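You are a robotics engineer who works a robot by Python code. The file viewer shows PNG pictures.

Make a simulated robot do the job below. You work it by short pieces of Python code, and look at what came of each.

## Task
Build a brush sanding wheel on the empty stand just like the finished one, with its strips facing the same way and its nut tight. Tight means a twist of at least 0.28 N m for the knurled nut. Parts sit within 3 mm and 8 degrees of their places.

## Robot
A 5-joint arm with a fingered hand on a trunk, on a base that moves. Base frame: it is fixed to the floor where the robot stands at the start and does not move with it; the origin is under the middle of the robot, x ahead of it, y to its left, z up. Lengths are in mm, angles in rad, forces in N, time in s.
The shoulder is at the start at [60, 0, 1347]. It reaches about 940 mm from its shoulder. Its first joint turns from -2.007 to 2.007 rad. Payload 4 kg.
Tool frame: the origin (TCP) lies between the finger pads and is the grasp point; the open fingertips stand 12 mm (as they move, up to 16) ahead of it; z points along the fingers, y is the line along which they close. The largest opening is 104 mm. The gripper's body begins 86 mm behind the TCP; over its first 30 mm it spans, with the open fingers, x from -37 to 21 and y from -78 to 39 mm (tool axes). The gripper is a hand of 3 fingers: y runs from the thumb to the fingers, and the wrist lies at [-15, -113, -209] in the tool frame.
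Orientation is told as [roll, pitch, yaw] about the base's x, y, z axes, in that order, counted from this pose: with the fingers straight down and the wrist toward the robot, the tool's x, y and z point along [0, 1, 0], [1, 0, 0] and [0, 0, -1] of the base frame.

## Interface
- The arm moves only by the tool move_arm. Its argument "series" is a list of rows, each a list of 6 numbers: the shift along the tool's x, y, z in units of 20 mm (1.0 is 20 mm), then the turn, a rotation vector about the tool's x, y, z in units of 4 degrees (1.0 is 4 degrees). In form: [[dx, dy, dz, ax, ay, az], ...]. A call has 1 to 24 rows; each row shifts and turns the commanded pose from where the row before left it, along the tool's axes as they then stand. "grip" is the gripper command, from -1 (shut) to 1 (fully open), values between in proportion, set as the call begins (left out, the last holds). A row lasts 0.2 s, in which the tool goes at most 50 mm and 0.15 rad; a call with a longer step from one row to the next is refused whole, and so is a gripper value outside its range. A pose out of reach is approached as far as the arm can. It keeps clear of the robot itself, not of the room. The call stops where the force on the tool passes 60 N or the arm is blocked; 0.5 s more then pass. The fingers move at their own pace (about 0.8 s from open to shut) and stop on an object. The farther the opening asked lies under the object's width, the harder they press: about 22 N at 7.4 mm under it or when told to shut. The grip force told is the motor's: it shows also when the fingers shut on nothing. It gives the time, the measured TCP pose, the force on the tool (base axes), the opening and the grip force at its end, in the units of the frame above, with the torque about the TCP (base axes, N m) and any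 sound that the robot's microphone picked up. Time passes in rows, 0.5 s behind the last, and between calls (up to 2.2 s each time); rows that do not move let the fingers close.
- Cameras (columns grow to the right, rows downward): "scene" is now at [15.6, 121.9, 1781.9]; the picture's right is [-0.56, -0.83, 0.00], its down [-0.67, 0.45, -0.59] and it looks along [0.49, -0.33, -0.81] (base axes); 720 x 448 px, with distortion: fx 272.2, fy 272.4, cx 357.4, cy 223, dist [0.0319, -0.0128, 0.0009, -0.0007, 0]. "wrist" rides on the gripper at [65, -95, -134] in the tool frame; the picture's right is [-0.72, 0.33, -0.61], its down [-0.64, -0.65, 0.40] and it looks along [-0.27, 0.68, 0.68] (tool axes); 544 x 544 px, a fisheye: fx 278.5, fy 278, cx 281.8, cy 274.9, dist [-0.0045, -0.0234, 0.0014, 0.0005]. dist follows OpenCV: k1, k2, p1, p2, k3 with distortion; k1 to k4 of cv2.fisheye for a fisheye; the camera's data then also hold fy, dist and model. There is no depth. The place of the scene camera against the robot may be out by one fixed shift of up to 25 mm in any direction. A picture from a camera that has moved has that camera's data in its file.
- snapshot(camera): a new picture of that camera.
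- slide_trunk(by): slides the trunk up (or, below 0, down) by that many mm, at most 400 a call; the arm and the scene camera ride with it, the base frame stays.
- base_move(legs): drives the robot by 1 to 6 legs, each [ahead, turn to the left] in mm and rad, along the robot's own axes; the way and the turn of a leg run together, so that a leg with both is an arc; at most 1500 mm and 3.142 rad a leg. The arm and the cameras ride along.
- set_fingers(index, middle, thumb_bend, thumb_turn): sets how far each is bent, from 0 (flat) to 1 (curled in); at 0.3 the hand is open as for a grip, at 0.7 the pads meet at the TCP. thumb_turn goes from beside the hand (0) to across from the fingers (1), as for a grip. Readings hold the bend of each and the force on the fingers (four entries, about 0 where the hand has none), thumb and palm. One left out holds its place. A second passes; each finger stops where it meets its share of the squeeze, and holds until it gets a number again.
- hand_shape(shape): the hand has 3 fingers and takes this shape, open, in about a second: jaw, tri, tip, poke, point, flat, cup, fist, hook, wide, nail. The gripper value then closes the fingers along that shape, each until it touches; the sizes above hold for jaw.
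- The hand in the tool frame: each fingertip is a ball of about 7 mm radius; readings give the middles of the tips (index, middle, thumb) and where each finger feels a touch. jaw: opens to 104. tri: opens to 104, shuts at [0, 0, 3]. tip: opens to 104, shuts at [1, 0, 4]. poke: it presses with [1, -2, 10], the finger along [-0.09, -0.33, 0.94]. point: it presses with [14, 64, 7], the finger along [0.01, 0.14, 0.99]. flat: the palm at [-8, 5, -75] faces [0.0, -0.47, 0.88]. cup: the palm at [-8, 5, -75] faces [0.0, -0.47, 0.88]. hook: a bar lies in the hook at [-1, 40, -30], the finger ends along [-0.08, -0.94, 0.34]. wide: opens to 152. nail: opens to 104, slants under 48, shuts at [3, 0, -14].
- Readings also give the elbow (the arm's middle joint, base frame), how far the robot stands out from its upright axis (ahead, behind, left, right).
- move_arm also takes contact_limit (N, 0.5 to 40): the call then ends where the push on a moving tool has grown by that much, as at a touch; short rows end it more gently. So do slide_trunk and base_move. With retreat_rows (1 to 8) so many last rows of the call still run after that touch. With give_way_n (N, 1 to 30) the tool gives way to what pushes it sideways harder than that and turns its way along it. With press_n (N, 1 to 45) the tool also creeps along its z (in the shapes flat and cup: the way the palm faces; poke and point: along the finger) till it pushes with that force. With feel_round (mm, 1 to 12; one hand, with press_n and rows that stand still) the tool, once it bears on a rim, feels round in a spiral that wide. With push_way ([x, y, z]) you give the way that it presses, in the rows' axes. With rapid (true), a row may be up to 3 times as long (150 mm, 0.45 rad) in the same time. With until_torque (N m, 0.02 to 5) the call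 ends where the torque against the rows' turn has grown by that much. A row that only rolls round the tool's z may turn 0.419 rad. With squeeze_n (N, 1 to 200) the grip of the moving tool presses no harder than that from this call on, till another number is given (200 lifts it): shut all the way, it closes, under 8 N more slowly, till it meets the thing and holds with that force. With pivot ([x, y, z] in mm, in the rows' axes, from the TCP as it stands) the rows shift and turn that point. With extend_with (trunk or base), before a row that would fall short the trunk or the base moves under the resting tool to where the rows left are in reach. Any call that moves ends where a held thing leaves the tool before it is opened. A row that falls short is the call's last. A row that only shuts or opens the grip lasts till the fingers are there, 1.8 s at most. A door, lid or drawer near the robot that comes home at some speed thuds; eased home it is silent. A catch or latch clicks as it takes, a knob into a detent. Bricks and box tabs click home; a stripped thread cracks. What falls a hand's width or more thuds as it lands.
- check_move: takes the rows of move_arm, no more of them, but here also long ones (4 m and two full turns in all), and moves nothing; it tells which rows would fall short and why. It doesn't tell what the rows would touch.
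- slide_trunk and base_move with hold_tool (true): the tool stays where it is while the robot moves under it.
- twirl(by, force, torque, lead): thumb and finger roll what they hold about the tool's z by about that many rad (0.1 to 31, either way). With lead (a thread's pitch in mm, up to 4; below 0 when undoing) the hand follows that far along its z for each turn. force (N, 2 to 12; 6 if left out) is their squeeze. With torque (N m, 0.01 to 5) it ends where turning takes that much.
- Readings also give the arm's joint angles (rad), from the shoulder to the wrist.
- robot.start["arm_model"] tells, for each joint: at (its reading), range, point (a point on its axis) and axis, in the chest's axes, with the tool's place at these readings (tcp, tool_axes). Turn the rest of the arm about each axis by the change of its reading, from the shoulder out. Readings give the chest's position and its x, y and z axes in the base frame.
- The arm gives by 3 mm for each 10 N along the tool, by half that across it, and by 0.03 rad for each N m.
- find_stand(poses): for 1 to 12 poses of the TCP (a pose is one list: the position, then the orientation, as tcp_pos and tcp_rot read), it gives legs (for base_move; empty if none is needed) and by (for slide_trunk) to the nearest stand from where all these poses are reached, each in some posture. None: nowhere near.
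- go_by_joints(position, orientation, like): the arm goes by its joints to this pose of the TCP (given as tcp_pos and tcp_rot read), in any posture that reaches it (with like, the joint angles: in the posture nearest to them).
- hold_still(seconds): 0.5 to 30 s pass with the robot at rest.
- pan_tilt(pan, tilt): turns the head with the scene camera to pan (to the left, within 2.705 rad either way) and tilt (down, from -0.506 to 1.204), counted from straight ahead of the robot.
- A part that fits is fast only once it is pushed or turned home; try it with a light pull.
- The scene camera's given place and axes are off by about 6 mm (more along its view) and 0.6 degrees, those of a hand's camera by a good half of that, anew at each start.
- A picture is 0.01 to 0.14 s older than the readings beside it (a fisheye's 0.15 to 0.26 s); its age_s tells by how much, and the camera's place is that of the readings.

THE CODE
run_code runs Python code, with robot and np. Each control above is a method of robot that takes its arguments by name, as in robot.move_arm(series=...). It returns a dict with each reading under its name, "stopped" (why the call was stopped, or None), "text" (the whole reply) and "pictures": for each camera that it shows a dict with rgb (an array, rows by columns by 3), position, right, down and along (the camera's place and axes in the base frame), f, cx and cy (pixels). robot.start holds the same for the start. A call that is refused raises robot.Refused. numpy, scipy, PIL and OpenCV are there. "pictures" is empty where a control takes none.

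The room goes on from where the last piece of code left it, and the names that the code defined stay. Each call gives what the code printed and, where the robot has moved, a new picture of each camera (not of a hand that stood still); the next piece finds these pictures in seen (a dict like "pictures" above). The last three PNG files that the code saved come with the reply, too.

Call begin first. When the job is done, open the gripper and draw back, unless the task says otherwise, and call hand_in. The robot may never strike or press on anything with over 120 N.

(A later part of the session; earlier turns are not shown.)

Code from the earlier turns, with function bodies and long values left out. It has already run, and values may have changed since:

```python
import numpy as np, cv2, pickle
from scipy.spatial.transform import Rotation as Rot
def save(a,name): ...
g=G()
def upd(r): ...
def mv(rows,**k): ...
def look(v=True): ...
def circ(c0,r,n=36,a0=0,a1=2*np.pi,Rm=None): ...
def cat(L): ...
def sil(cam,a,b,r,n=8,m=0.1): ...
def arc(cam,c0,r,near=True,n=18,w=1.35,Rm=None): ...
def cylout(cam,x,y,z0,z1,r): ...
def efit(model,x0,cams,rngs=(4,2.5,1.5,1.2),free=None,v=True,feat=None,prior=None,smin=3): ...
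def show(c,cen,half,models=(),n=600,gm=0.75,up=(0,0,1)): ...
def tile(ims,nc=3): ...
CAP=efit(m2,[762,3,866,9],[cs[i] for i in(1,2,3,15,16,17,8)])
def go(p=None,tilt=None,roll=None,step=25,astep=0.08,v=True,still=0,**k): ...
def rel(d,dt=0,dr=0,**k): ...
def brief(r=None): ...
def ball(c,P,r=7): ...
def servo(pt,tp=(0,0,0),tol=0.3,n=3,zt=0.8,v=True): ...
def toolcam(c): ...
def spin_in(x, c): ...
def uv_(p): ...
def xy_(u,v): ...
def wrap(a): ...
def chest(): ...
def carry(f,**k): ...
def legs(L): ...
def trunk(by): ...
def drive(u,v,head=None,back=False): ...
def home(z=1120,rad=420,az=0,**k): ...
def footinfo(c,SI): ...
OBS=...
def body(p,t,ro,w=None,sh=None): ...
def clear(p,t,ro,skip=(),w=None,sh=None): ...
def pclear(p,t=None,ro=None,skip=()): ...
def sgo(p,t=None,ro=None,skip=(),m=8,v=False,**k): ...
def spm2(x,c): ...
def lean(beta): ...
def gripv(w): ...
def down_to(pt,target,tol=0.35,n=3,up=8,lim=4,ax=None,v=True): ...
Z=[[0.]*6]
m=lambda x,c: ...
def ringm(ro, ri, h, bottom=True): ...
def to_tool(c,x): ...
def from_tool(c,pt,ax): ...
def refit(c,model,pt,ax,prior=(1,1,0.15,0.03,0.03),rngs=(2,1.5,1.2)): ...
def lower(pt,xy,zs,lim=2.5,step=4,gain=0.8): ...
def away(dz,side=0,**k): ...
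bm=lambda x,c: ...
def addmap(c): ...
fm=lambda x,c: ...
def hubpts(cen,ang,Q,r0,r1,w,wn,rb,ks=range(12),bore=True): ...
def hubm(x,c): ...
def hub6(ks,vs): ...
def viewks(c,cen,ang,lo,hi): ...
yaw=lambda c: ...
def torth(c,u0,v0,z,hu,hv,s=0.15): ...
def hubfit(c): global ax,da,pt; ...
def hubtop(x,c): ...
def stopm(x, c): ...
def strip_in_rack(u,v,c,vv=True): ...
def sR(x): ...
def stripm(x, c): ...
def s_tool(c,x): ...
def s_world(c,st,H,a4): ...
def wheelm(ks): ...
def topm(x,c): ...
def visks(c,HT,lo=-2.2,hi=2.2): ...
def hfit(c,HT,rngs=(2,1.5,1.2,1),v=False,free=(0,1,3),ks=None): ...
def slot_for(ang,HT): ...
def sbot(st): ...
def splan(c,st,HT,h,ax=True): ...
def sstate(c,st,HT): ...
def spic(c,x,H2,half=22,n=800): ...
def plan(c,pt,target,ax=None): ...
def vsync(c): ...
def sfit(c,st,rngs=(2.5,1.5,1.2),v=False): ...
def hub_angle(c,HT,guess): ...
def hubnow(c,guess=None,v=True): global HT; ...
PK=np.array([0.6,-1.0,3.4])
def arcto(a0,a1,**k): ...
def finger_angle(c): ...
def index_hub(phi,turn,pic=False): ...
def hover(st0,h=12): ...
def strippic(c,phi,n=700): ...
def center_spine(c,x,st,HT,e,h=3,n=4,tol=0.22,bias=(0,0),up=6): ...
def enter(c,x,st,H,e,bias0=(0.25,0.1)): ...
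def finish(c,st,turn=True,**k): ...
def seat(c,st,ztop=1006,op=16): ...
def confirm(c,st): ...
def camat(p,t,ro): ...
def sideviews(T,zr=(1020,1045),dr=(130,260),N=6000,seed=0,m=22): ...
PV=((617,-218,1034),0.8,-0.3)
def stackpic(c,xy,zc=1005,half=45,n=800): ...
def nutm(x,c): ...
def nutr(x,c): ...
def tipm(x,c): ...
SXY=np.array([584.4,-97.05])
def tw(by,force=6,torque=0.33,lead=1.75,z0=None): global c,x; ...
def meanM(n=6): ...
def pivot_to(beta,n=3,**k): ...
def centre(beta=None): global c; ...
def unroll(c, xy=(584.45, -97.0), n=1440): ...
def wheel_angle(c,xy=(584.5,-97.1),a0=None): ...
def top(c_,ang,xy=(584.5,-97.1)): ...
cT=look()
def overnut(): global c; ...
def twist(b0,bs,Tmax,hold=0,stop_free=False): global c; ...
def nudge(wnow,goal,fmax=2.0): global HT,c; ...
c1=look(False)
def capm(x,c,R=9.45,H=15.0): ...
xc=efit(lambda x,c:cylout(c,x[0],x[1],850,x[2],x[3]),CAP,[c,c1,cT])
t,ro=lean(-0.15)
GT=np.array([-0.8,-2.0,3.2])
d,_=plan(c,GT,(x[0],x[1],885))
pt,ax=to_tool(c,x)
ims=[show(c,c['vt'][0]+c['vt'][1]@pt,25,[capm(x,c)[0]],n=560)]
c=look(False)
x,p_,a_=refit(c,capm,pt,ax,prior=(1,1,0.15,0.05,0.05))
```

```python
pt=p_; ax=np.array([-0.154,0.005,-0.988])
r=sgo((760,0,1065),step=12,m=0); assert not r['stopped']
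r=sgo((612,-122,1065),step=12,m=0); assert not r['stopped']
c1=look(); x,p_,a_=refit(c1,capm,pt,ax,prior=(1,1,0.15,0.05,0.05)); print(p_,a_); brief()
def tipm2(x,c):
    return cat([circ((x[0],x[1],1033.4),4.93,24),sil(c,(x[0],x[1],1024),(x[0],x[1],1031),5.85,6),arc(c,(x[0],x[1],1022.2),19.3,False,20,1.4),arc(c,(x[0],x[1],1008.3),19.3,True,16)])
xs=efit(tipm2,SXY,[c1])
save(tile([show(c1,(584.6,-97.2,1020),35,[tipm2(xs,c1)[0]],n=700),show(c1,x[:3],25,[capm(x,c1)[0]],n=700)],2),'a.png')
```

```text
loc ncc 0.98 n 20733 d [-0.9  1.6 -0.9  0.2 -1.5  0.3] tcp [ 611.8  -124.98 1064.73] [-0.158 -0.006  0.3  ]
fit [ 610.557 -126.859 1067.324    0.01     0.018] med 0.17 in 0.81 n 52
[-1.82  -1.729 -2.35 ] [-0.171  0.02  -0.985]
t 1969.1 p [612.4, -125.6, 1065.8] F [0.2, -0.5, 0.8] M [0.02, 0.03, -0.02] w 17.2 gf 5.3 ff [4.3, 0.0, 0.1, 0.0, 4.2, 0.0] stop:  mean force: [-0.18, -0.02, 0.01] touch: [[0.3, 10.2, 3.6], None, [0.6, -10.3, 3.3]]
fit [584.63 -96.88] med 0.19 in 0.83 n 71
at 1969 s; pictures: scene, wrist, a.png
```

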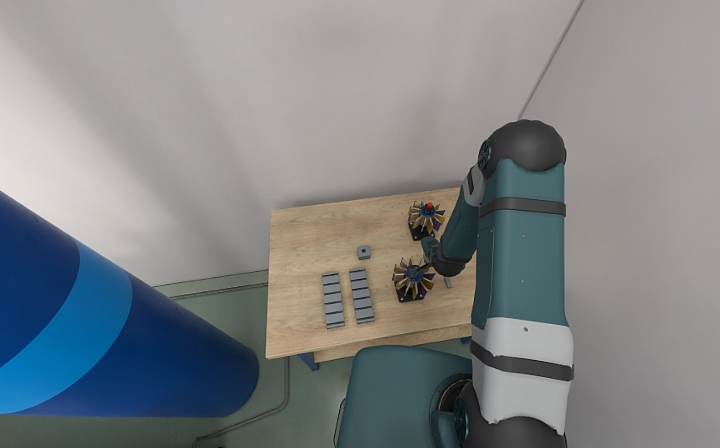

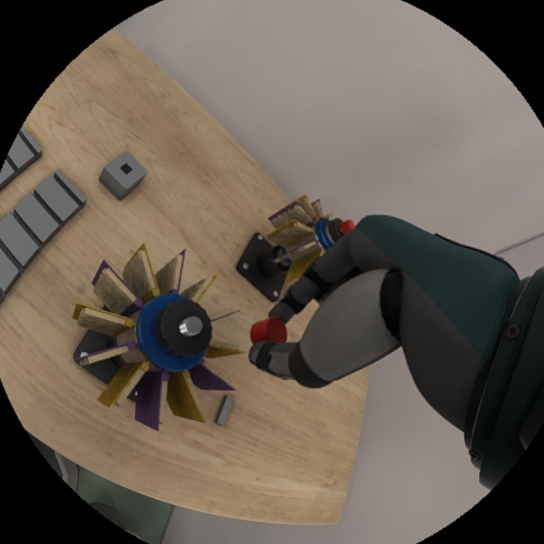

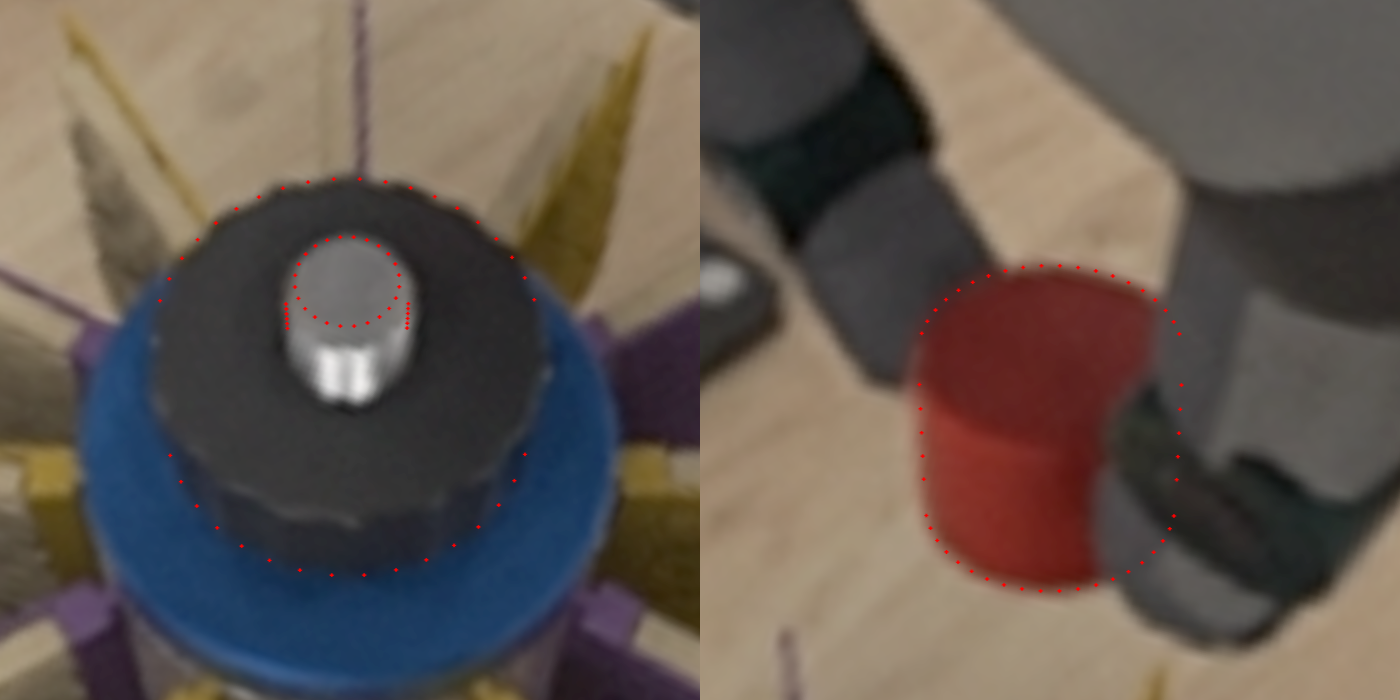

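```python
SXY=np.array([584.55,-96.95]); pt=np.array([-1.7,-1.7,-2.4]); ax=np.array([-0.16,0.01,-0.987]); pb=pt-15*ax
d,_=plan(c1,pb,np.r_[SXY,1046]); rel(d[:3],step=8,v=False)
c=down_to(pb,np.r_[SXY,1035],ax=ax,tol=0.35,lim=2,n=5,up=6); x,p_,a_=refit(c,capm,pt,ax,prior=(1,1,0.15,0.05,0.05)); print(p_,a_); a0=show(c,(584.5,-97,1035),28,[capm(x,c)[0]],n=700)
r=rel((0,0,-10.5),step=0.7,contact_limit=2.5); c=look(); print(c['vt'][0]+c['vt'][1]@pb); x,p_,a_=refit(c,capm,pt,ax,prior=(1,1,0.15,0.1,0.1)); print(p_,a_); brief()
save(tile([a0,show(c,(584.5,-97,1035),28,[capm(x,c)[0]],n=700)],2),'a.png')
```

```text
err [-0.28 -0.31 -0.11] ncc 0.98
  err [-0.08  0.4  -0.52] ncc 0.98
  err [ 0.92 -0.66  0.05] ncc 0.98
  err [-0.52  1.11  0.65] ncc 0.98
  err [-0.91 -1.15 -0.16] ncc 0.98
fit [ 583.421  -93.532 1050.151   -0.011   -0.017] med 0.30 in 0.62 n 53
[ 1.183 -2.82  -2.85 ] [-0.14  -0.005 -0.99 ]
t 1982.2 p [586.5, -94.9, 1047.0] F [-0.5, -0.9, 1.9] M [0.03, 0.01, -0.01] w 14.4 gf 5.3 ff [4.3, 0.0, 0.0, 0.0, 4.1, 0.0] stop: stopped in row 4: the force on the tool changed by as much as was aske touch: [[-0.6, 11.6, 3.4], None, [0.7, -7.8, 3.1]]
loc ncc 0.98 n 21090 d [-0.8  0.9  0.  -0.3 -1.5  0.2] tcp [ 585.94  -94.07 1046.91] [-0.157 -0.006  0.377]
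[ 584.742  -95.88  1034.538]
fit [ 583.497  -97.332 1049.542    0.202    0.058] med 0.36 in 0.57 n 46
[-2.525 -3.454 -2.285] [-0.357 -0.015 -0.934]
t 1982.7 p [586.5, -94.9, 1047.0] F [-0.3, -0.7, 2.6] M [0.02, 0.0, -0.02] w 14.5 gf 5.2 ff [4.4, 0.0, 0.0, 0.0, 4.1, 0.0] stop:  mean force: [0.18, -0.19, 1.94] touch: [[-0.2, 12.4, 3.9], None, [-0.5, -8.7, 2.9]]
at 1983 s; pictures: scene, wrist, a.png
```

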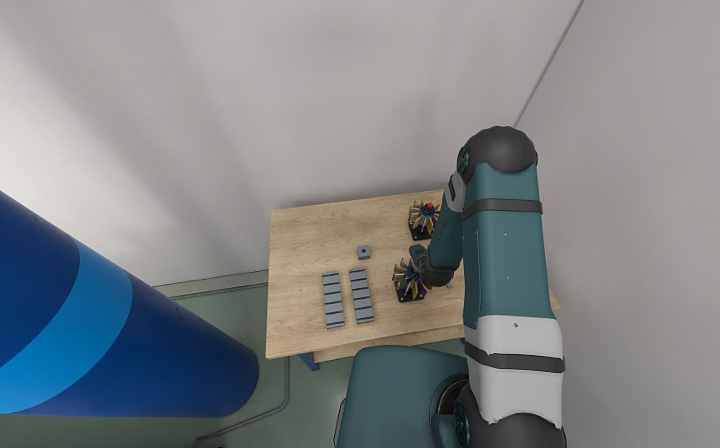

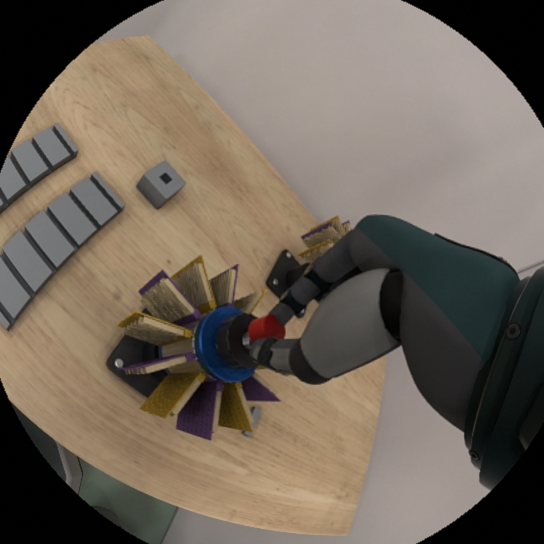

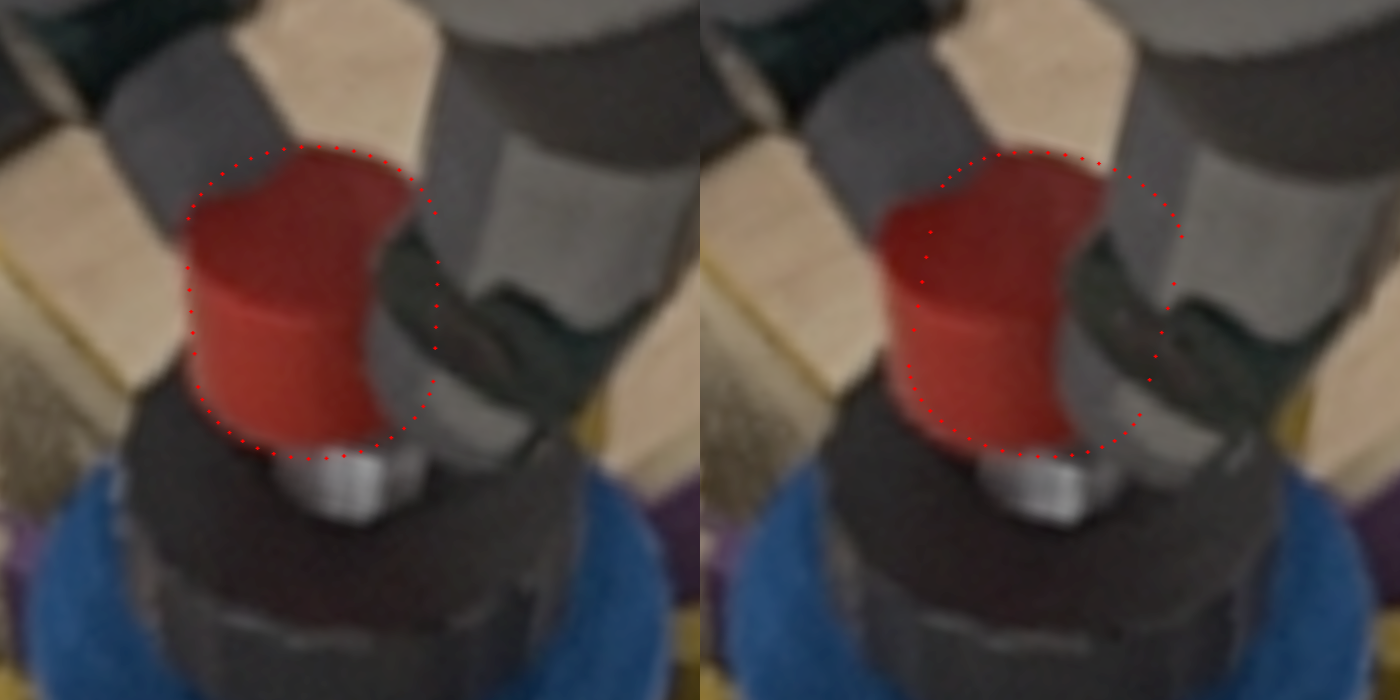

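```python
print(g.r['fingertips'])
L=[c_ for c_ in g.log if 'vt' in c_ and c_['rd']['time_s']>1968]
ims=[]
for c_ in L:
    rd=c_['rd']; print(rd['time_s'],(c_['vt'][0]+c_['vt'][1]@pb).round(2),rd['gripper_width'],rd['fingertips'][0],rd['fingertips'][2],rd.get('touch'),rd.get('mean force'))
    xx=from_tool(c_,pt,ax); ims.append(show(c_,xx[:3]-[0,0,10],22,[capm(xx,c_)[0],circ((*SXY,1033.4),4.9)[0]],n=440))
save(tile(ims[:8],4),'a.png')
```

```text
[[0.6, 14.1, 4.4], [-8.4, -2.5, -57.3], [-0.3, -14.6, 2.8]]
1969.1 [ 610.47 -126.71 1052.36] 17.2 [0.5, 15.3, 4.4] [0.5, -16.4, 2.5] [[0.3, 10.2, 3.6], None, [0.6, -10.3, 3.3]] [-0.18, -0.02, 0.01]
1971.3 [ 583.67  -95.81 1046.05] 16.7 [0.5, 15.3, 4.4] [-0.9, -16.3, 2.4] [[0.1, 9.6, 3.8], None, [-0.1, -10.1, 3.2]] [-0.32, -0.1, -0.1]
1973.2 [ 584.83  -96.64 1035.11] 15.9 [0.5, 15.3, 4.4] [0.4, -15.9, 3.0] [[0.2, 10.3, 3.9], None, [1.0, -10.4, 2.8]] [0.04, -0.64, 0.28]
1975.1 [ 584.63  -97.35 1035.52] 17.1 [0.5, 15.3, 4.4] [0.4, -15.9, 3.0] [[0.0, 10.2, 3.9], None, [-0.4, -10.3, 2.9]] [0.06, -0.15, -0.38]
1977.1 [ 583.63  -96.29 1034.95] 17.9 [0.5, 15.3, 4.4] [-1.4, -16.0, 1.6] [[-0.2, 9.8, 4.1], None, [-1.1, -10.6, 2.6]] [0.32, 0.06, -0.34]
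1978.9 [ 585.07  -98.06 1034.35] 16.5 [0.5, 13.4, 4.1] [-0.6, -14.8, 1.2] [[0.1, 10.8, 2.6], None, [1.1, -8.5, 2.2]] [-0.49, -0.09, 0.16]
1980.9 [ 585.46  -95.8  1035.16] 14.4 [0.5, 13.4, 4.1] [-0.3, -14.6, 2.8] [[0.0, 13.1, 3.9], None, [0.1, -7.9, 3.4]] [-0.07, -0.21, -0.15]
1982.7 [ 584.74  -95.88 1034.54] 14.5 [0.6, 14.1, 4.4] [-0.3, -14.6, 2.8] [[-0.2, 12.4, 3.9], None, [-0.5, -8.7, 2.9]] [0.18, -0.19, 1.94]
at 1983 s; pictures: a.png
```

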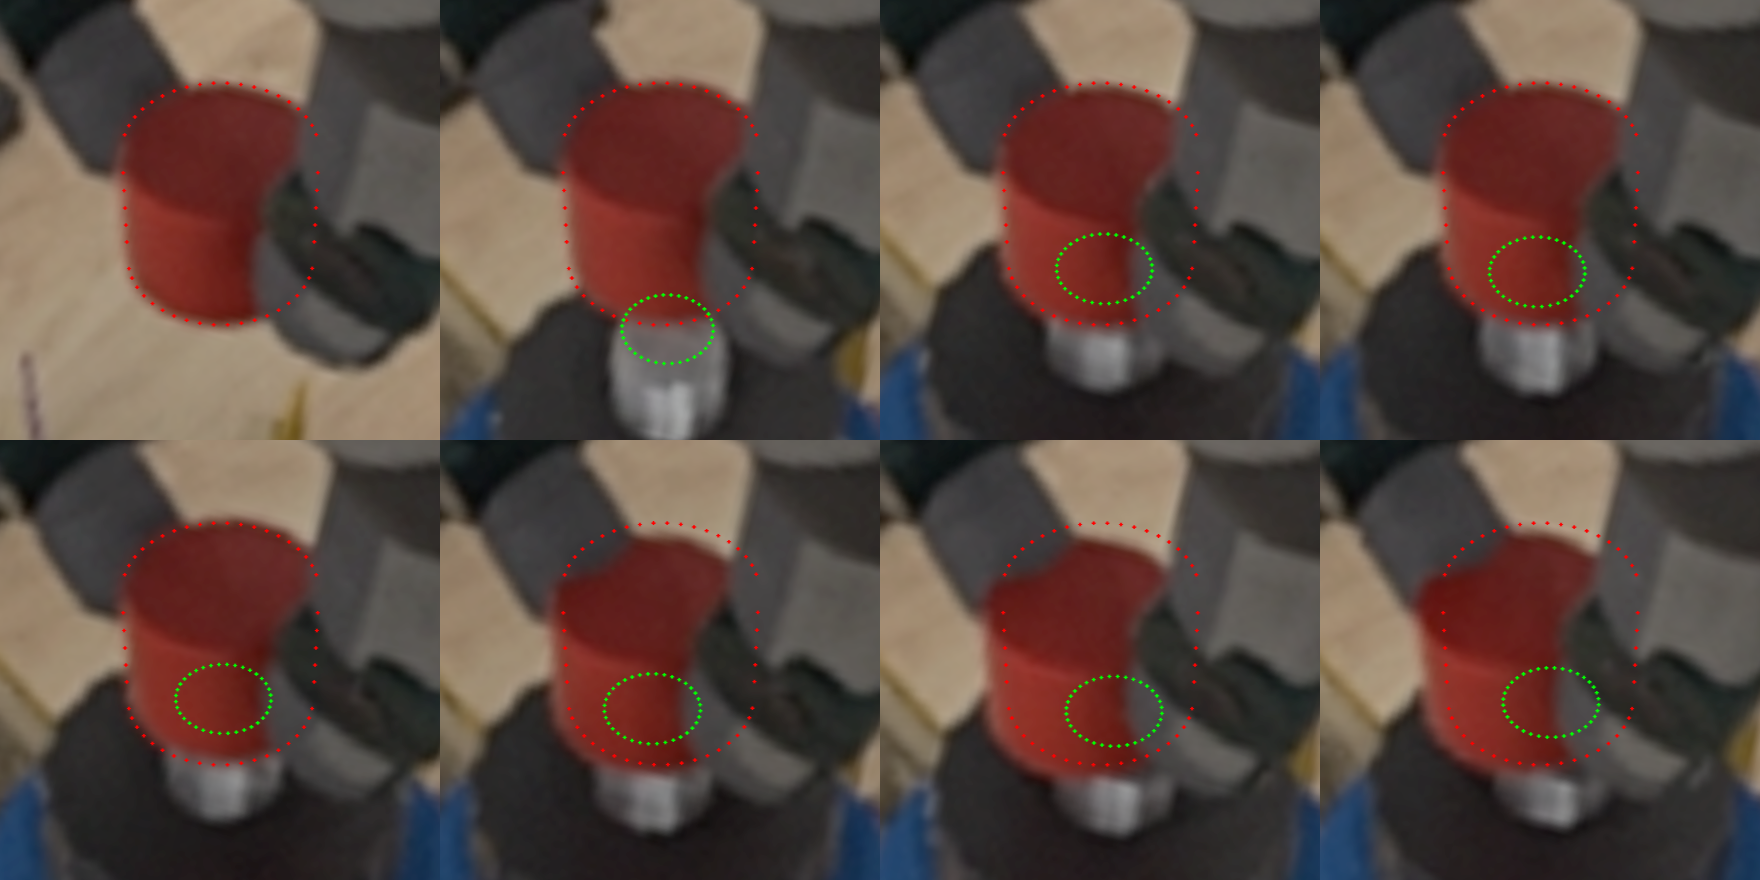

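```python
def redf(c):
    if '_r' not in c:
        I=c['rgb'].astype(np.float32); c['_r']=np.ascontiguousarray(np.clip(I[...,0]-I[...,1],-5,60)*1.5)
    return c['_r']
def capv(x,c,R=9.45,H=15.0):
    # x: bottom centre, lean; only edges that the fingers leave free
    Q=Rot.from_rotvec([x[3],x[4],0]).as_matrix(); b=np.array(x[:3]); t=b+Q[:,2]*H; v=Q.T@(c['position']-b); a=np.arctan2(v[1],v[0])
    S=sil(c,b,t,R,8); k=np.argsort([(P-b)@np.cross([0,0,1.],c['position']-b) for P in S[0]])[:8]
    return cat([circ(b,R,16,a-1.4,a+0.25,Q),(S[0][k],S[1][k]),circ(t,R,8,a+np.pi-0.85,a+np.pi-0.15,Q)])
xb=efit(capv,[583.5,-94.5,1033.3,0,0],[c],feat=redf,prior=(5,5,0.05,0.06,0.06))
x0_=efit(capv,np.r_[L[2]['vt'][0]+L[2]['vt'][1]@pb,0,0],[L[2]],feat=redf,prior=(5,5,0.05,0.06,0.06))
print('offset',xb[:2]-SXY,'check on earlier picture',x0_[:3]-(L[2]['vt'][0]+L[2]['vt'][1]@pb))
def fullcap(x,c):
    Q=Rot.from_rotvec([x[3],x[4],0]).as_matrix(); return np.vstack([circ(x[:3],9.45,40,Rm=Q)[0],circ(x[:3]+15*Q[:,2],9.45,40,Rm=Q)[0]])
save(tile([show(c,(584.5,-97,1035),24,[capv(xb,c)[0],circ((*SXY,1033.4),4.9)[0],fullcap(xb,c),circ((*SXY,1022.2),6.2)[0]],n=800),show(c,(584.5,-97,1035),24,n=800)],2),'a.png')
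```

```text
fit [ 584.674  -93.996 1033.297   -0.046    0.138] med 0.09 in 0.97 n 37
fit [ 584.457  -96.214 1035.112   -0.023    0.021] med 0.11 in 0.97 n 37
offset [0.124 2.954] check on earlier picture [-0.377  0.423 -0.001]
at 1983 s; pictures: a.png
```

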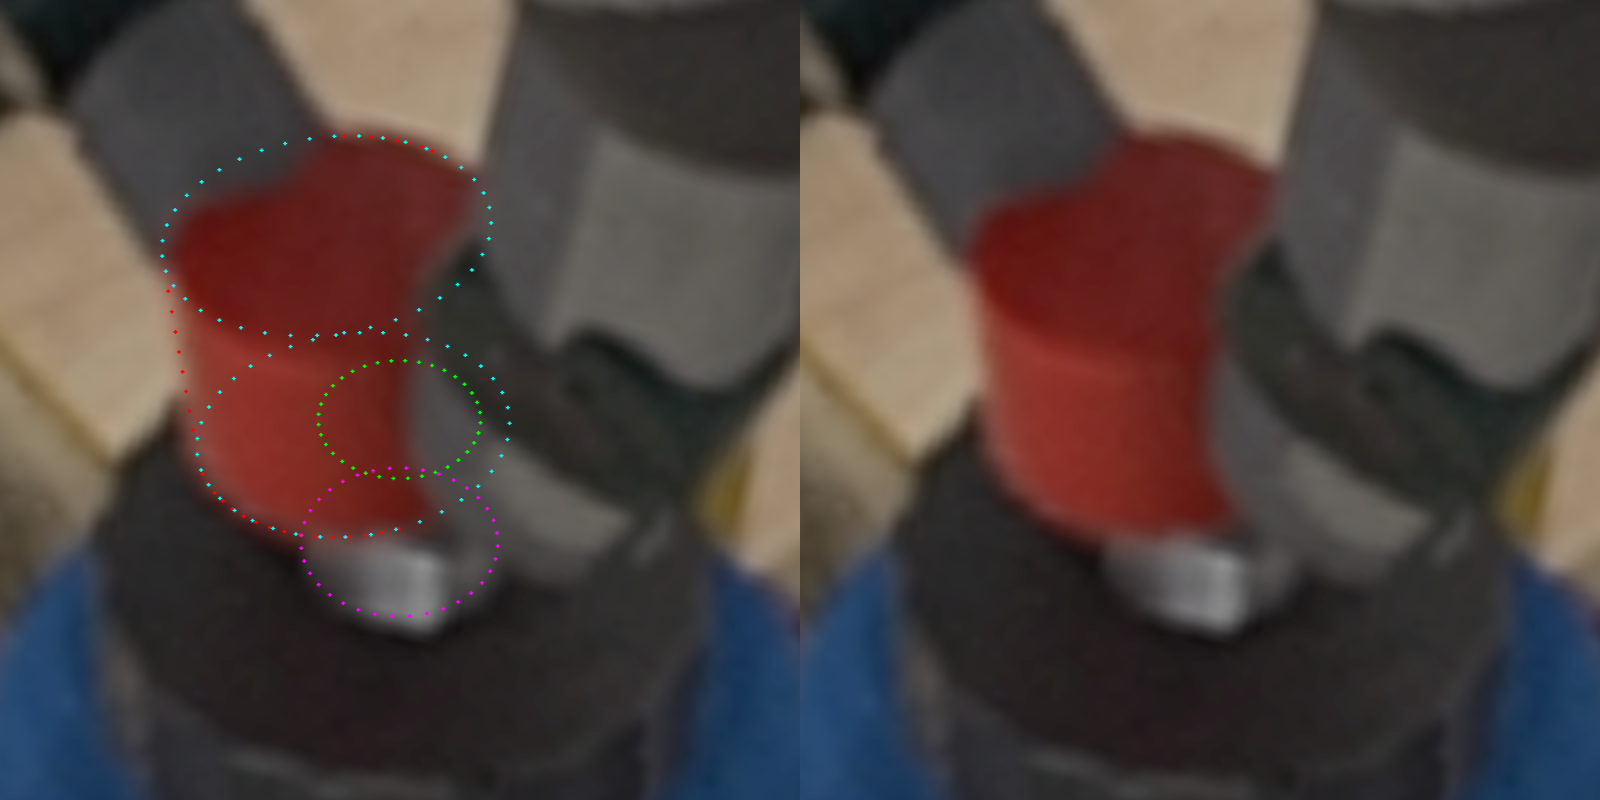

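```python
pb,ax=to_tool(c,xb); print(pb,ax)
def capnow(v=True):
    global c,pb,ax,xb
    c=look(False); xb=efit(capv,from_tool(c,pb,ax),[c],feat=redf,prior=(3,3,0.05,0.06,0.06),v=False); pb,ax=to_tool(c,xb)
    print('cap off',(xb[:2]-SXY).round(2),'z %.2f'%xb[2],'lean',xb[3:],'pb',pb,'w',g.r['gripper_width'],'F',g.r['mean force'],g.r.get('touch'))
    return show(c,(584.5,-97,1035),24,[fullcap(xb,c),circ((*SXY,1033.4),4.9)[0]],n=560)
rel((0,0,2.5),step=1,v=False); ims=[capnow()]
axm=ax*0.7+0.3*(c['vt'][1].T@[0,0,1.]); d,_=plan(c,pb,np.r_[SXY,1036.3],axm/np.linalg.norm(axm)); print(d)
rel(d[:3],d[3],d[4],step=1.5,astep=0.02,v=False,contact_limit=2); ims.append(capnow())
save(tile(ims,2),'a.png')
```

```text
[ 2.649 -1.228 13.357] [-0.162  0.151 -0.975]
cap off [-0.49  2.67] z 1035.11 lean [-0.009  0.119] pb [ 2.771 -1.286 13.338] w 15.8 F [0.1, 0.24, -0.09] [[-0.2, 11.2, 3.6], None, [0.2, -7.7, 2.0]]
[-0.646 -2.746  1.256  0.083 -0.013]
cap off [0.46 0.37] z 1037.30 lean [0.01  0.034] pb [ 2.932 -1.041 13.331] w 15.8 F [0.13, 0.07, 0.09] [[0.7, 12.3, 3.9], None, [-0.1, -8.5, 2.0]]
at 1986 s; pictures: scene, wrist, a.png
```

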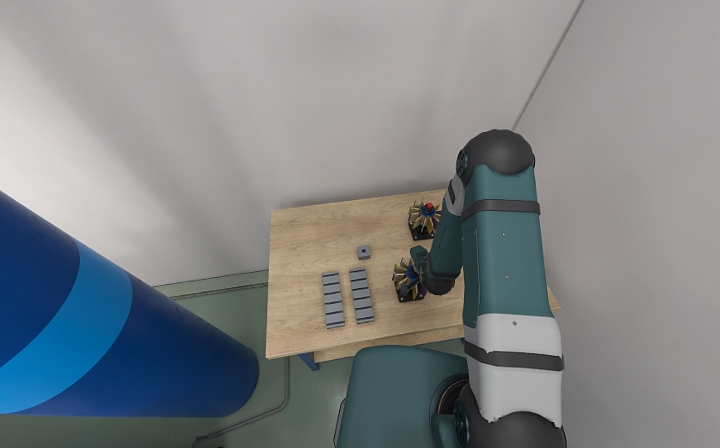

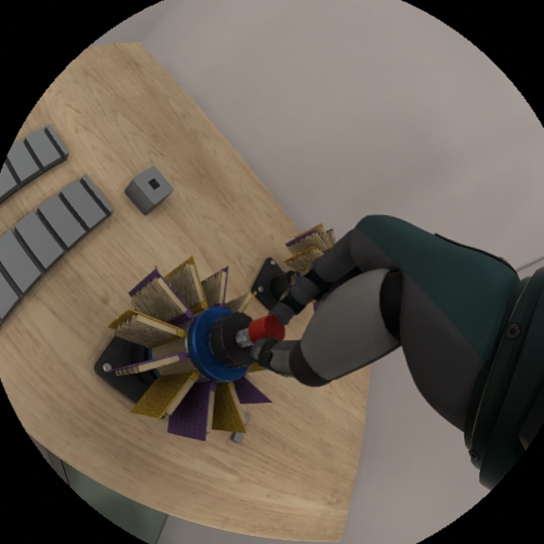

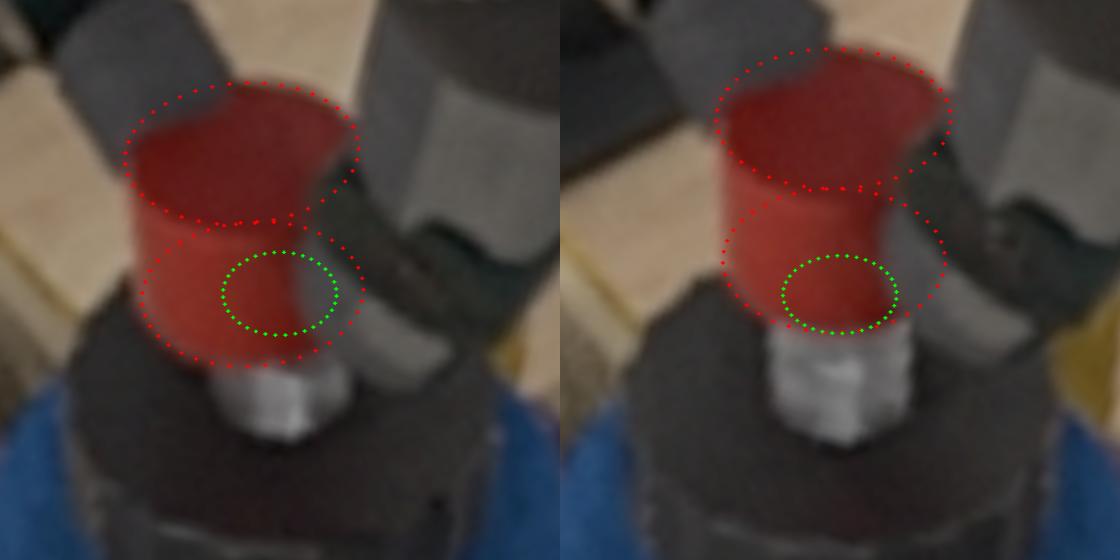

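```python
r=rel((0,0,-2.5),step=0.6,contact_limit=1.5); ims=[capnow()]
if not r['stopped'] and np.hypot(*(xb[:2]-SXY))<1.1:
    r=rel((0,0,-5),step=0.6,contact_limit=1.8); ims.append(capnow())
save(tile(ims,2),'a.png')
```

```text
t 1987.2 p [586.2, -97.4, 1048.2] F [-0.6, 0.9, 1.2] M [-0.01, 0.04, 0.01] w 15.8 gf 5.4 ff [3.8, 0.0, 0.1, 0.1, 3.8, 0.1] stop:  touch: [[-0.6, 12.1, 4.2], None, [-0.3, -7.6, 1.9]]
cap off [0.51 0.54] z 1035.14 lean [0.012 0.045] pb [ 2.944 -1.278 13.311] w 15.8 F [0.05, 0.06, 0.0] [[-0.2, 12.5, 4.2], None, [0.3, -8.3, 1.6]]
t 1989.7 p [587.2, -98.7, 1044.1] F [-0.3, -0.2, 1.1] M [-0.01, 0.02, -0.02] w 16.0 gf 5.5 ff [3.6, 0.1, 0.1, 0.0, 4.2, 0.0] stop:  touch: [[-0.1, 12.3, 3.5], None, [-0.3, -8.1, 3.2]]
cap off [0.59 0.76] z 1030.72 lean [0.013 0.043] pb [ 2.893 -1.298 13.321] w 16.0 F [-0.53, -0.04, 0.09] [[-0.4, 13.0, 4.3], None, [-0.1, -8.1, 3.0]]
at 1990 s; pictures: scene, wrist, a.png
```

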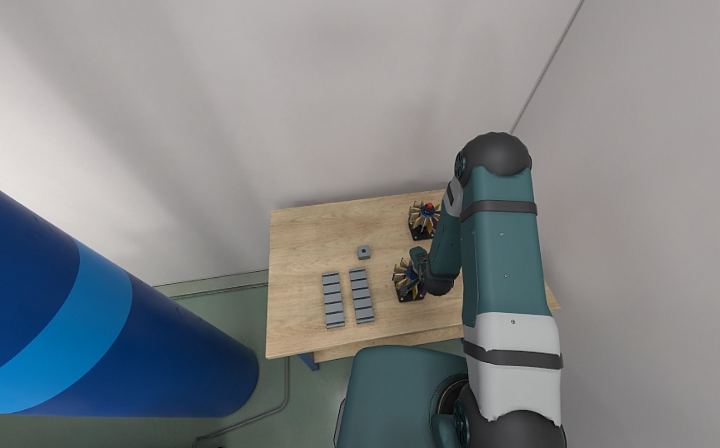

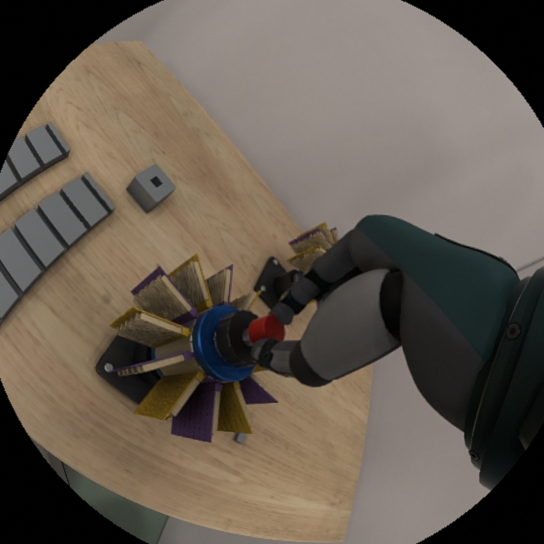

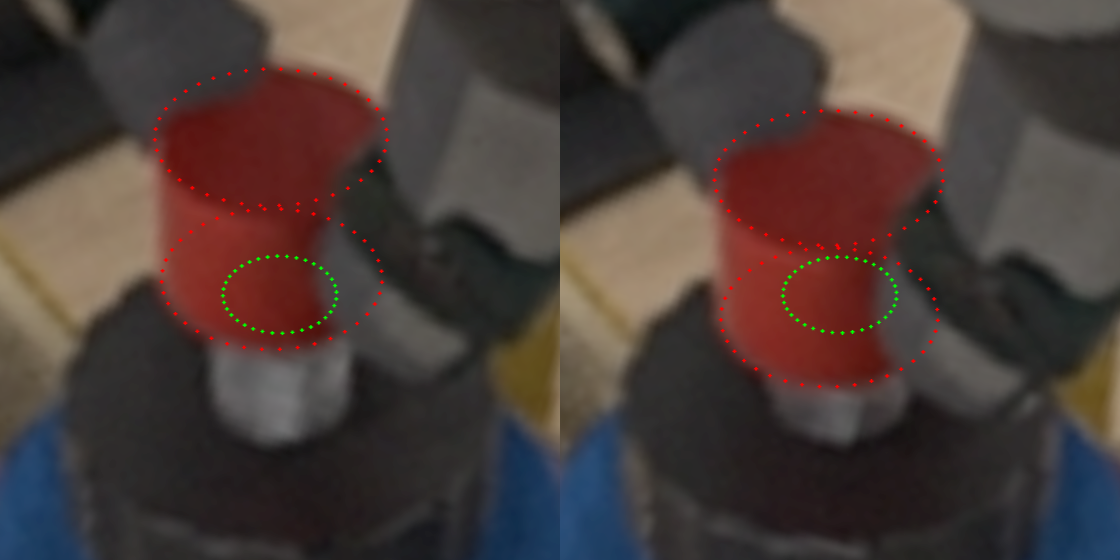

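```python
r=rel((-0.3,-0.4,-7),step=0.6,contact_limit=3); ims=[capnow()]; brief()
save(tile(ims,1),'a.png')
```

```text
t 1993.5 p [585.2, -98.5, 1038.7] F [0.6, -0.2, 2.5] M [0.0, 0.0, 0.02] w 15.7 gf 4.9 ff [4.2, 0.0, 0.0, 0.0, 4.1, 0.1] stop: stopped in row 12: the force on the tool changed by as much as was ask touch: [[0.5, 11.6, 4.5], None, [-1.3, -8.2, 3.4]]
cap off [1.99 0.29] z 1024.33 lean [-0.01  -0.107] pb [ 2.272  0.343 13.579] w 15.7 F [0.05, -0.44, 2.19] [[0.1, 12.3, 3.6], None, [0.0, -8.2, 3.4]]
t 1994.0 p [585.2, -98.5, 1038.7] F [0.0, -1.0, 2.1] M [0.02, 0.0, 0.04] w 15.7 gf 4.8 ff [4.2, 0.1, 0.0, 0.0, 4.1, 0.0] stop:  mean force: [0.05, -0.44, 2.19] touch: [[0.1, 12.3, 3.6], None, [0.0, -8.2, 3.4]]
at 1994 s; pictures: scene, wrist, a.png
```

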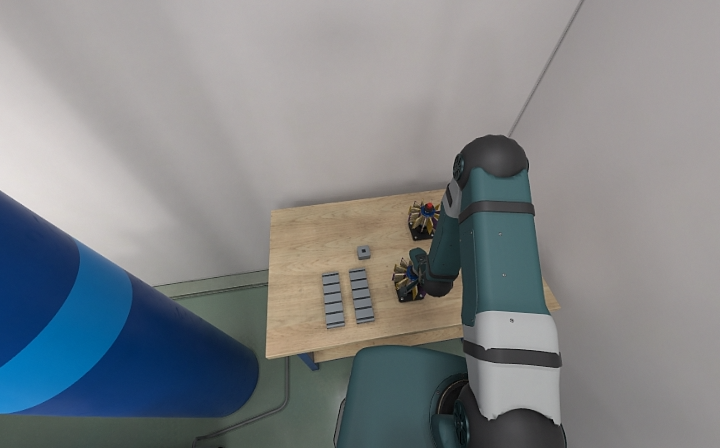

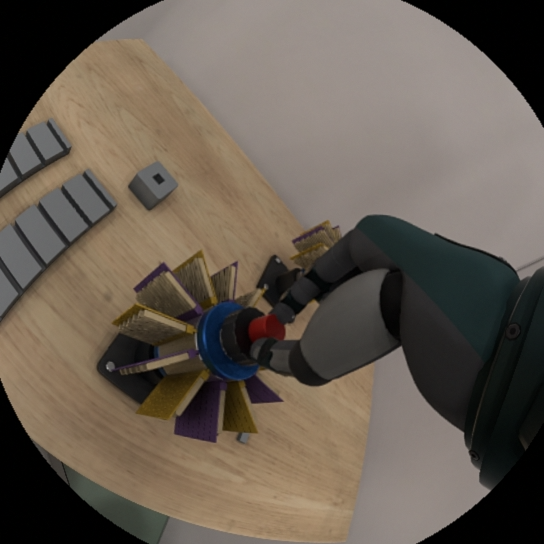

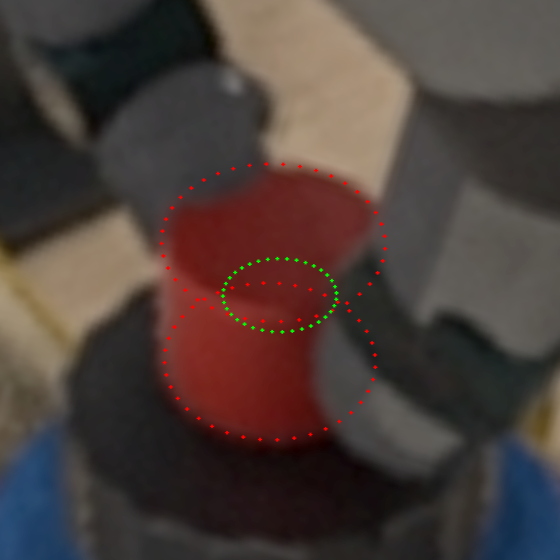

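```python
mv(Z*2,grip=gripv(22)); brief(); mv(Z*3,grip=gripv(40)); brief(); r=rel((0,0,35),step=6,contact_limit=2.5)
OBS['wheel']=[(584.7,-97.2,77,994),(584.7,-97.2,31,1003),(584.7,-97.2,21,1023),(584.7,-97.2,11,1042)]
sgo((630,-225,1072),0,0,m=0); sgo(*PV,contact_limit=4); c=look()
save(tile([stackpic(c,SXY,1015,35),stackpic(c,(876.8,-117.5),1015,35)],2),'a.png')
```

```text
t 1995.3 p [584.9, -98.1, 1038.5] F [-0.3, 0.0, 0.3] M [0.02, -0.01, 0.04] w 21.7 gf 0.0 ff [0.1, 0.0, 0.0, 0.0, 0.0, 0.1] stop:  mean force: [-0.05, 0.01, 0.94]
t 1996.7 p [584.9, -98.1, 1038.5] F [-0.2, -0.3, -0.4] M [0.02, -0.02, -0.02] w 37.2 gf 0.1 ff [0.1, 0.1, 0.1, 0.0, 0.1, 0.0] stop:  mean force: [0.02, -0.14, 0.06] heard: snap
t 1998.5 p [586.2, -98.4, 1071.8] F [-0.4, 0.4, -0.9] M [0.03, -0.02, -0.02] w 37.2 gf 0.1 ff [0.0, 0.1, 0.0, 0.1, 0.0, 0.1] stop: 
loc ncc 0.98 n 4226 d [-0.5  0.1  0.6 -2.4 -0.8  0.8] tcp [ 618.62 -218.61 1035.65] [-0.42  -0.754  0.223]
at 2004 s; pictures: scene, wrist, a.png
```

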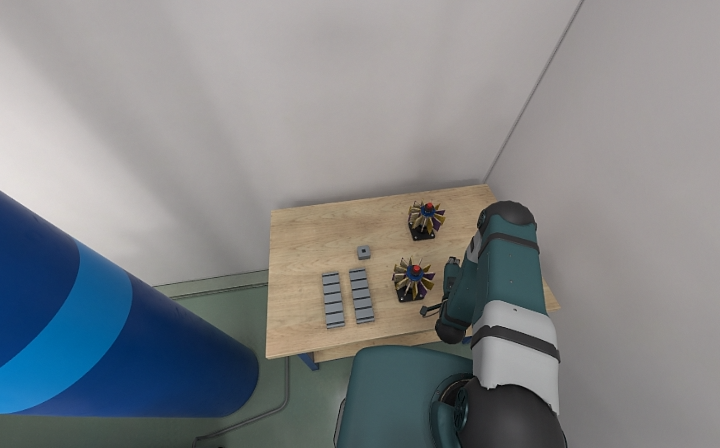

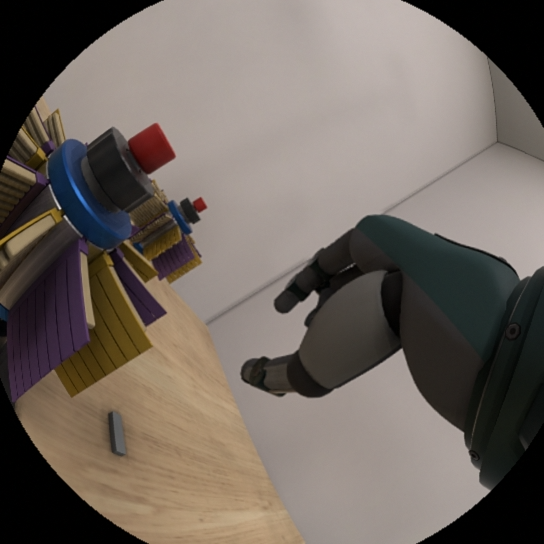

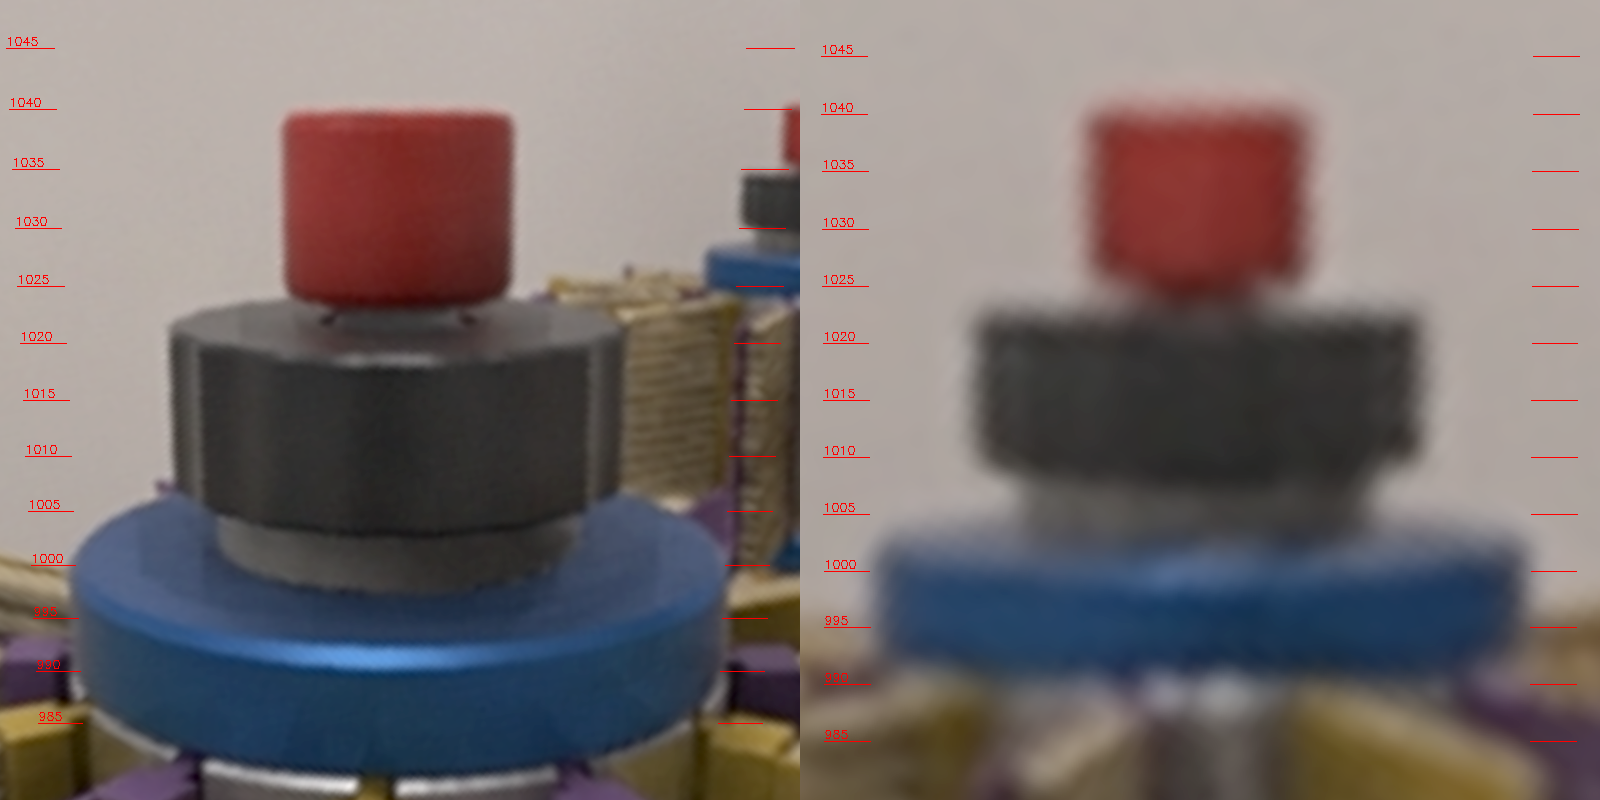

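```python
sgo((630,-225,1075),0,0,m=0); mv(Z*3,grip=1); upd(robot.hand_shape(shape='poke')); mv(Z*5); brief(); print(g.r['fingertips']); c=look(False); vsync(c)
d,_=plan(c,PK,np.r_[SXY,1066]); go(g.cmd[0]+d[:3],0,0,v=False); c=look(False)
d,_=plan(c,PK,np.r_[SXY,1053]); rel(d[:3],step=4,contact_limit=2,v=False); c=look(False); print(c['vt'][0]+c['vt'][1]@PK)
save(show(c,(584.5,-97,1040),35,[[c['vt'][0]+c['vt'][1]@PK],circ((*SXY,1040),9.4)[0]],n=700),'a.png')
```

```text
t 2010.5 p [630.0, -226.5, 1075.1] F [-0.3, -0.2, -0.1] M [0.01, -0.01, -0.01] w 0.0 gf 0.0 ff [0.0, 0.0, 0.0, 0.0, 0.0, 0.0] stop:  mean force: [-0.01, -0.05, 0.06]
[[3.0, -0.2, 2.4], [-8.9, -4.3, -47.8], [6.2, -2.9, -41.4]]
[ 584.542  -97.109 1053.91 ]
at 2015 s; pictures: scene, wrist, a.png
```

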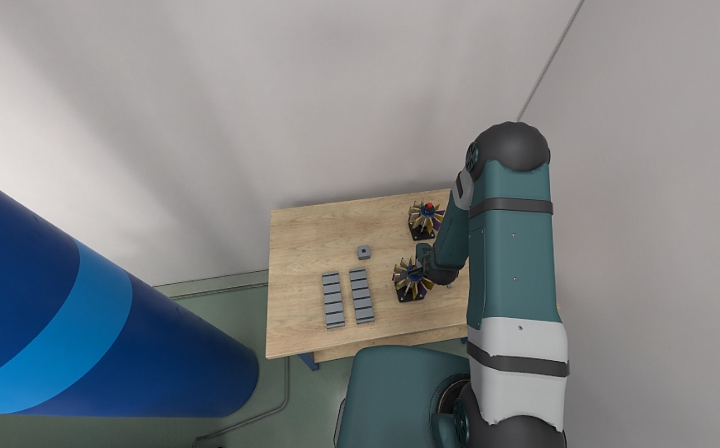

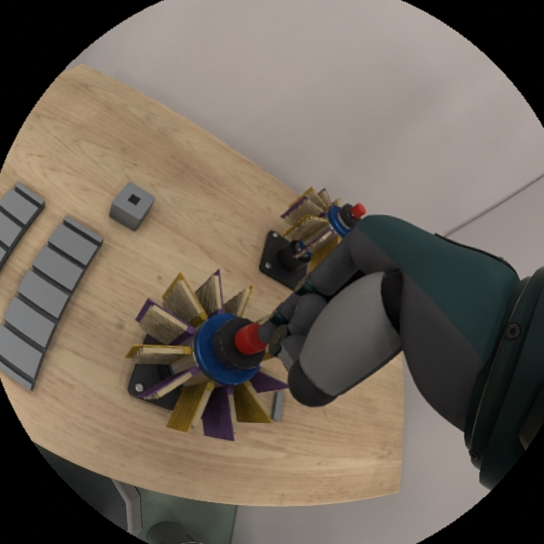

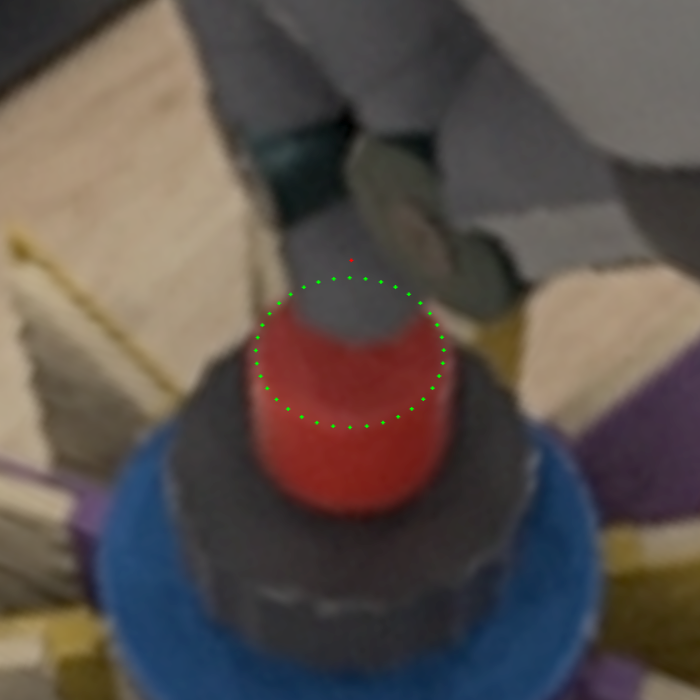

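```python
r=rel((0,0,-12),step=0.8,contact_limit=7); c=look(False); print(c['vt'][0]+c['vt'][1]@PK); brief()
rel((0,0,35),step=8,v=False); upd(robot.hand_shape(shape='tip')); mv(Z*4,grip=gripv(34)); c=look(False); vsync(c)
d,_=plan(c,GT,np.r_[SXY,1060]); rel(d[:3],step=6,v=False,contact_limit=2); c=look(False)
c=lower(GT,SXY,[1048,1040,1033],lim=2,step=3,gain=0.6)
mv(Z*6,grip=-1,squeeze_n=6); brief(); c0=look(False); z0=c0['vt'][0][2]
r=rel((0,0,4),step=0.5,contact_limit=2.0); c=look(False); print('rose',c['vt'][0][2]-z0); brief()
save(tile([show(c0,(584.5,-97,1030),30,n=600),show(c,(584.5,-97,1030),30,n=600)],2),'a.png')
```

```text
t 2019.0 p [585.8, -96.2, 1050.1] F [0.1, 0.3, 0.6] M [-0.03, 0.0, -0.02] w 0.0 gf 0.0 ff [0.8, 0.0, 0.0, 0.0, 0.1, 0.0] stop: stopped in row 15: the force on the tool changed by as much as was ask touch: [[4.4, 2.4, 9.8], None, None]
[ 584.049  -96.079 1046.008]
t 2019.5 p [586.5, -96.8, 1049.9] F [0.9, 0.4, 1.1] M [0.0, -0.01, 0.02] w 0.0 gf 0.0 ff [2.3, 0.0, 0.0, 0.1, 0.0, 0.0] stop:  mean force: [0.48, -0.21, 1.26] touch: [[5.0, 2.8, 9.4], None, None]
  at [ 585.2   -97.09 1047.77] F [0.4, 0.2, -0.2] w 34.3 [0.1, 0.1, 0.1, 0.0, 0.0, 0.0]
  at [ 584.59  -96.94 1040.13] F [-0.2, -0.2, -0.4] w 34.3 [0.0, 0.1, 0.1, 0.0, 0.0, 0.0]
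  at [ 584.73  -96.55 1032.57] F [-0.4, -1.0, -0.5] w 34.3 [0.0, 0.0, 0.0, 0.0, 0.0, 0.0]
t 2035.0 p [587.3, -95.7, 1036.1] F [0.6, -0.1, 0.0] M [0.01, 0.01, -0.01] w 16.0 gf 5.9 ff [6.3, 0.0, 0.0, 0.1, 5.2, 0.0] stop:  mean force: [0.52, 0.05, -0.06] touch: [[1.3, 8.6, 3.9], None, [0.6, -11.3, 3.2]]
t 2037.0 p [587.5, -96.6, 1035.6] F [1.2, -0.3, 0.5] M [0.01, 0.01, 0.0] w 15.7 gf 6.1 ff [5.8, 0.0, 0.0, 0.0, 5.1, 0.1] stop: stopped in row 5: the force on the tool changed by as much as was aske touch: [[1.3, 9.3, 3.1], None, [0.4, -11.8, 2.8]]
rose 0.3702424130883628
t 2037.5 p [587.5, -96.6, 1035.6] F [1.0, 0.0, 0.5] M [0.0, -0.04, -0.01] w 15.7 gf 6.1 ff [6.0, 0.0, 0.0, 0.1, 5.1, 0.0] stop:  mean force: [1.07, 0.3, 0.07] touch: [[0.6, 8.7, 3.2], None, [0.1, -11.5, 2.9]]
at 2038 s; pictures: scene, wrist, a.png
```

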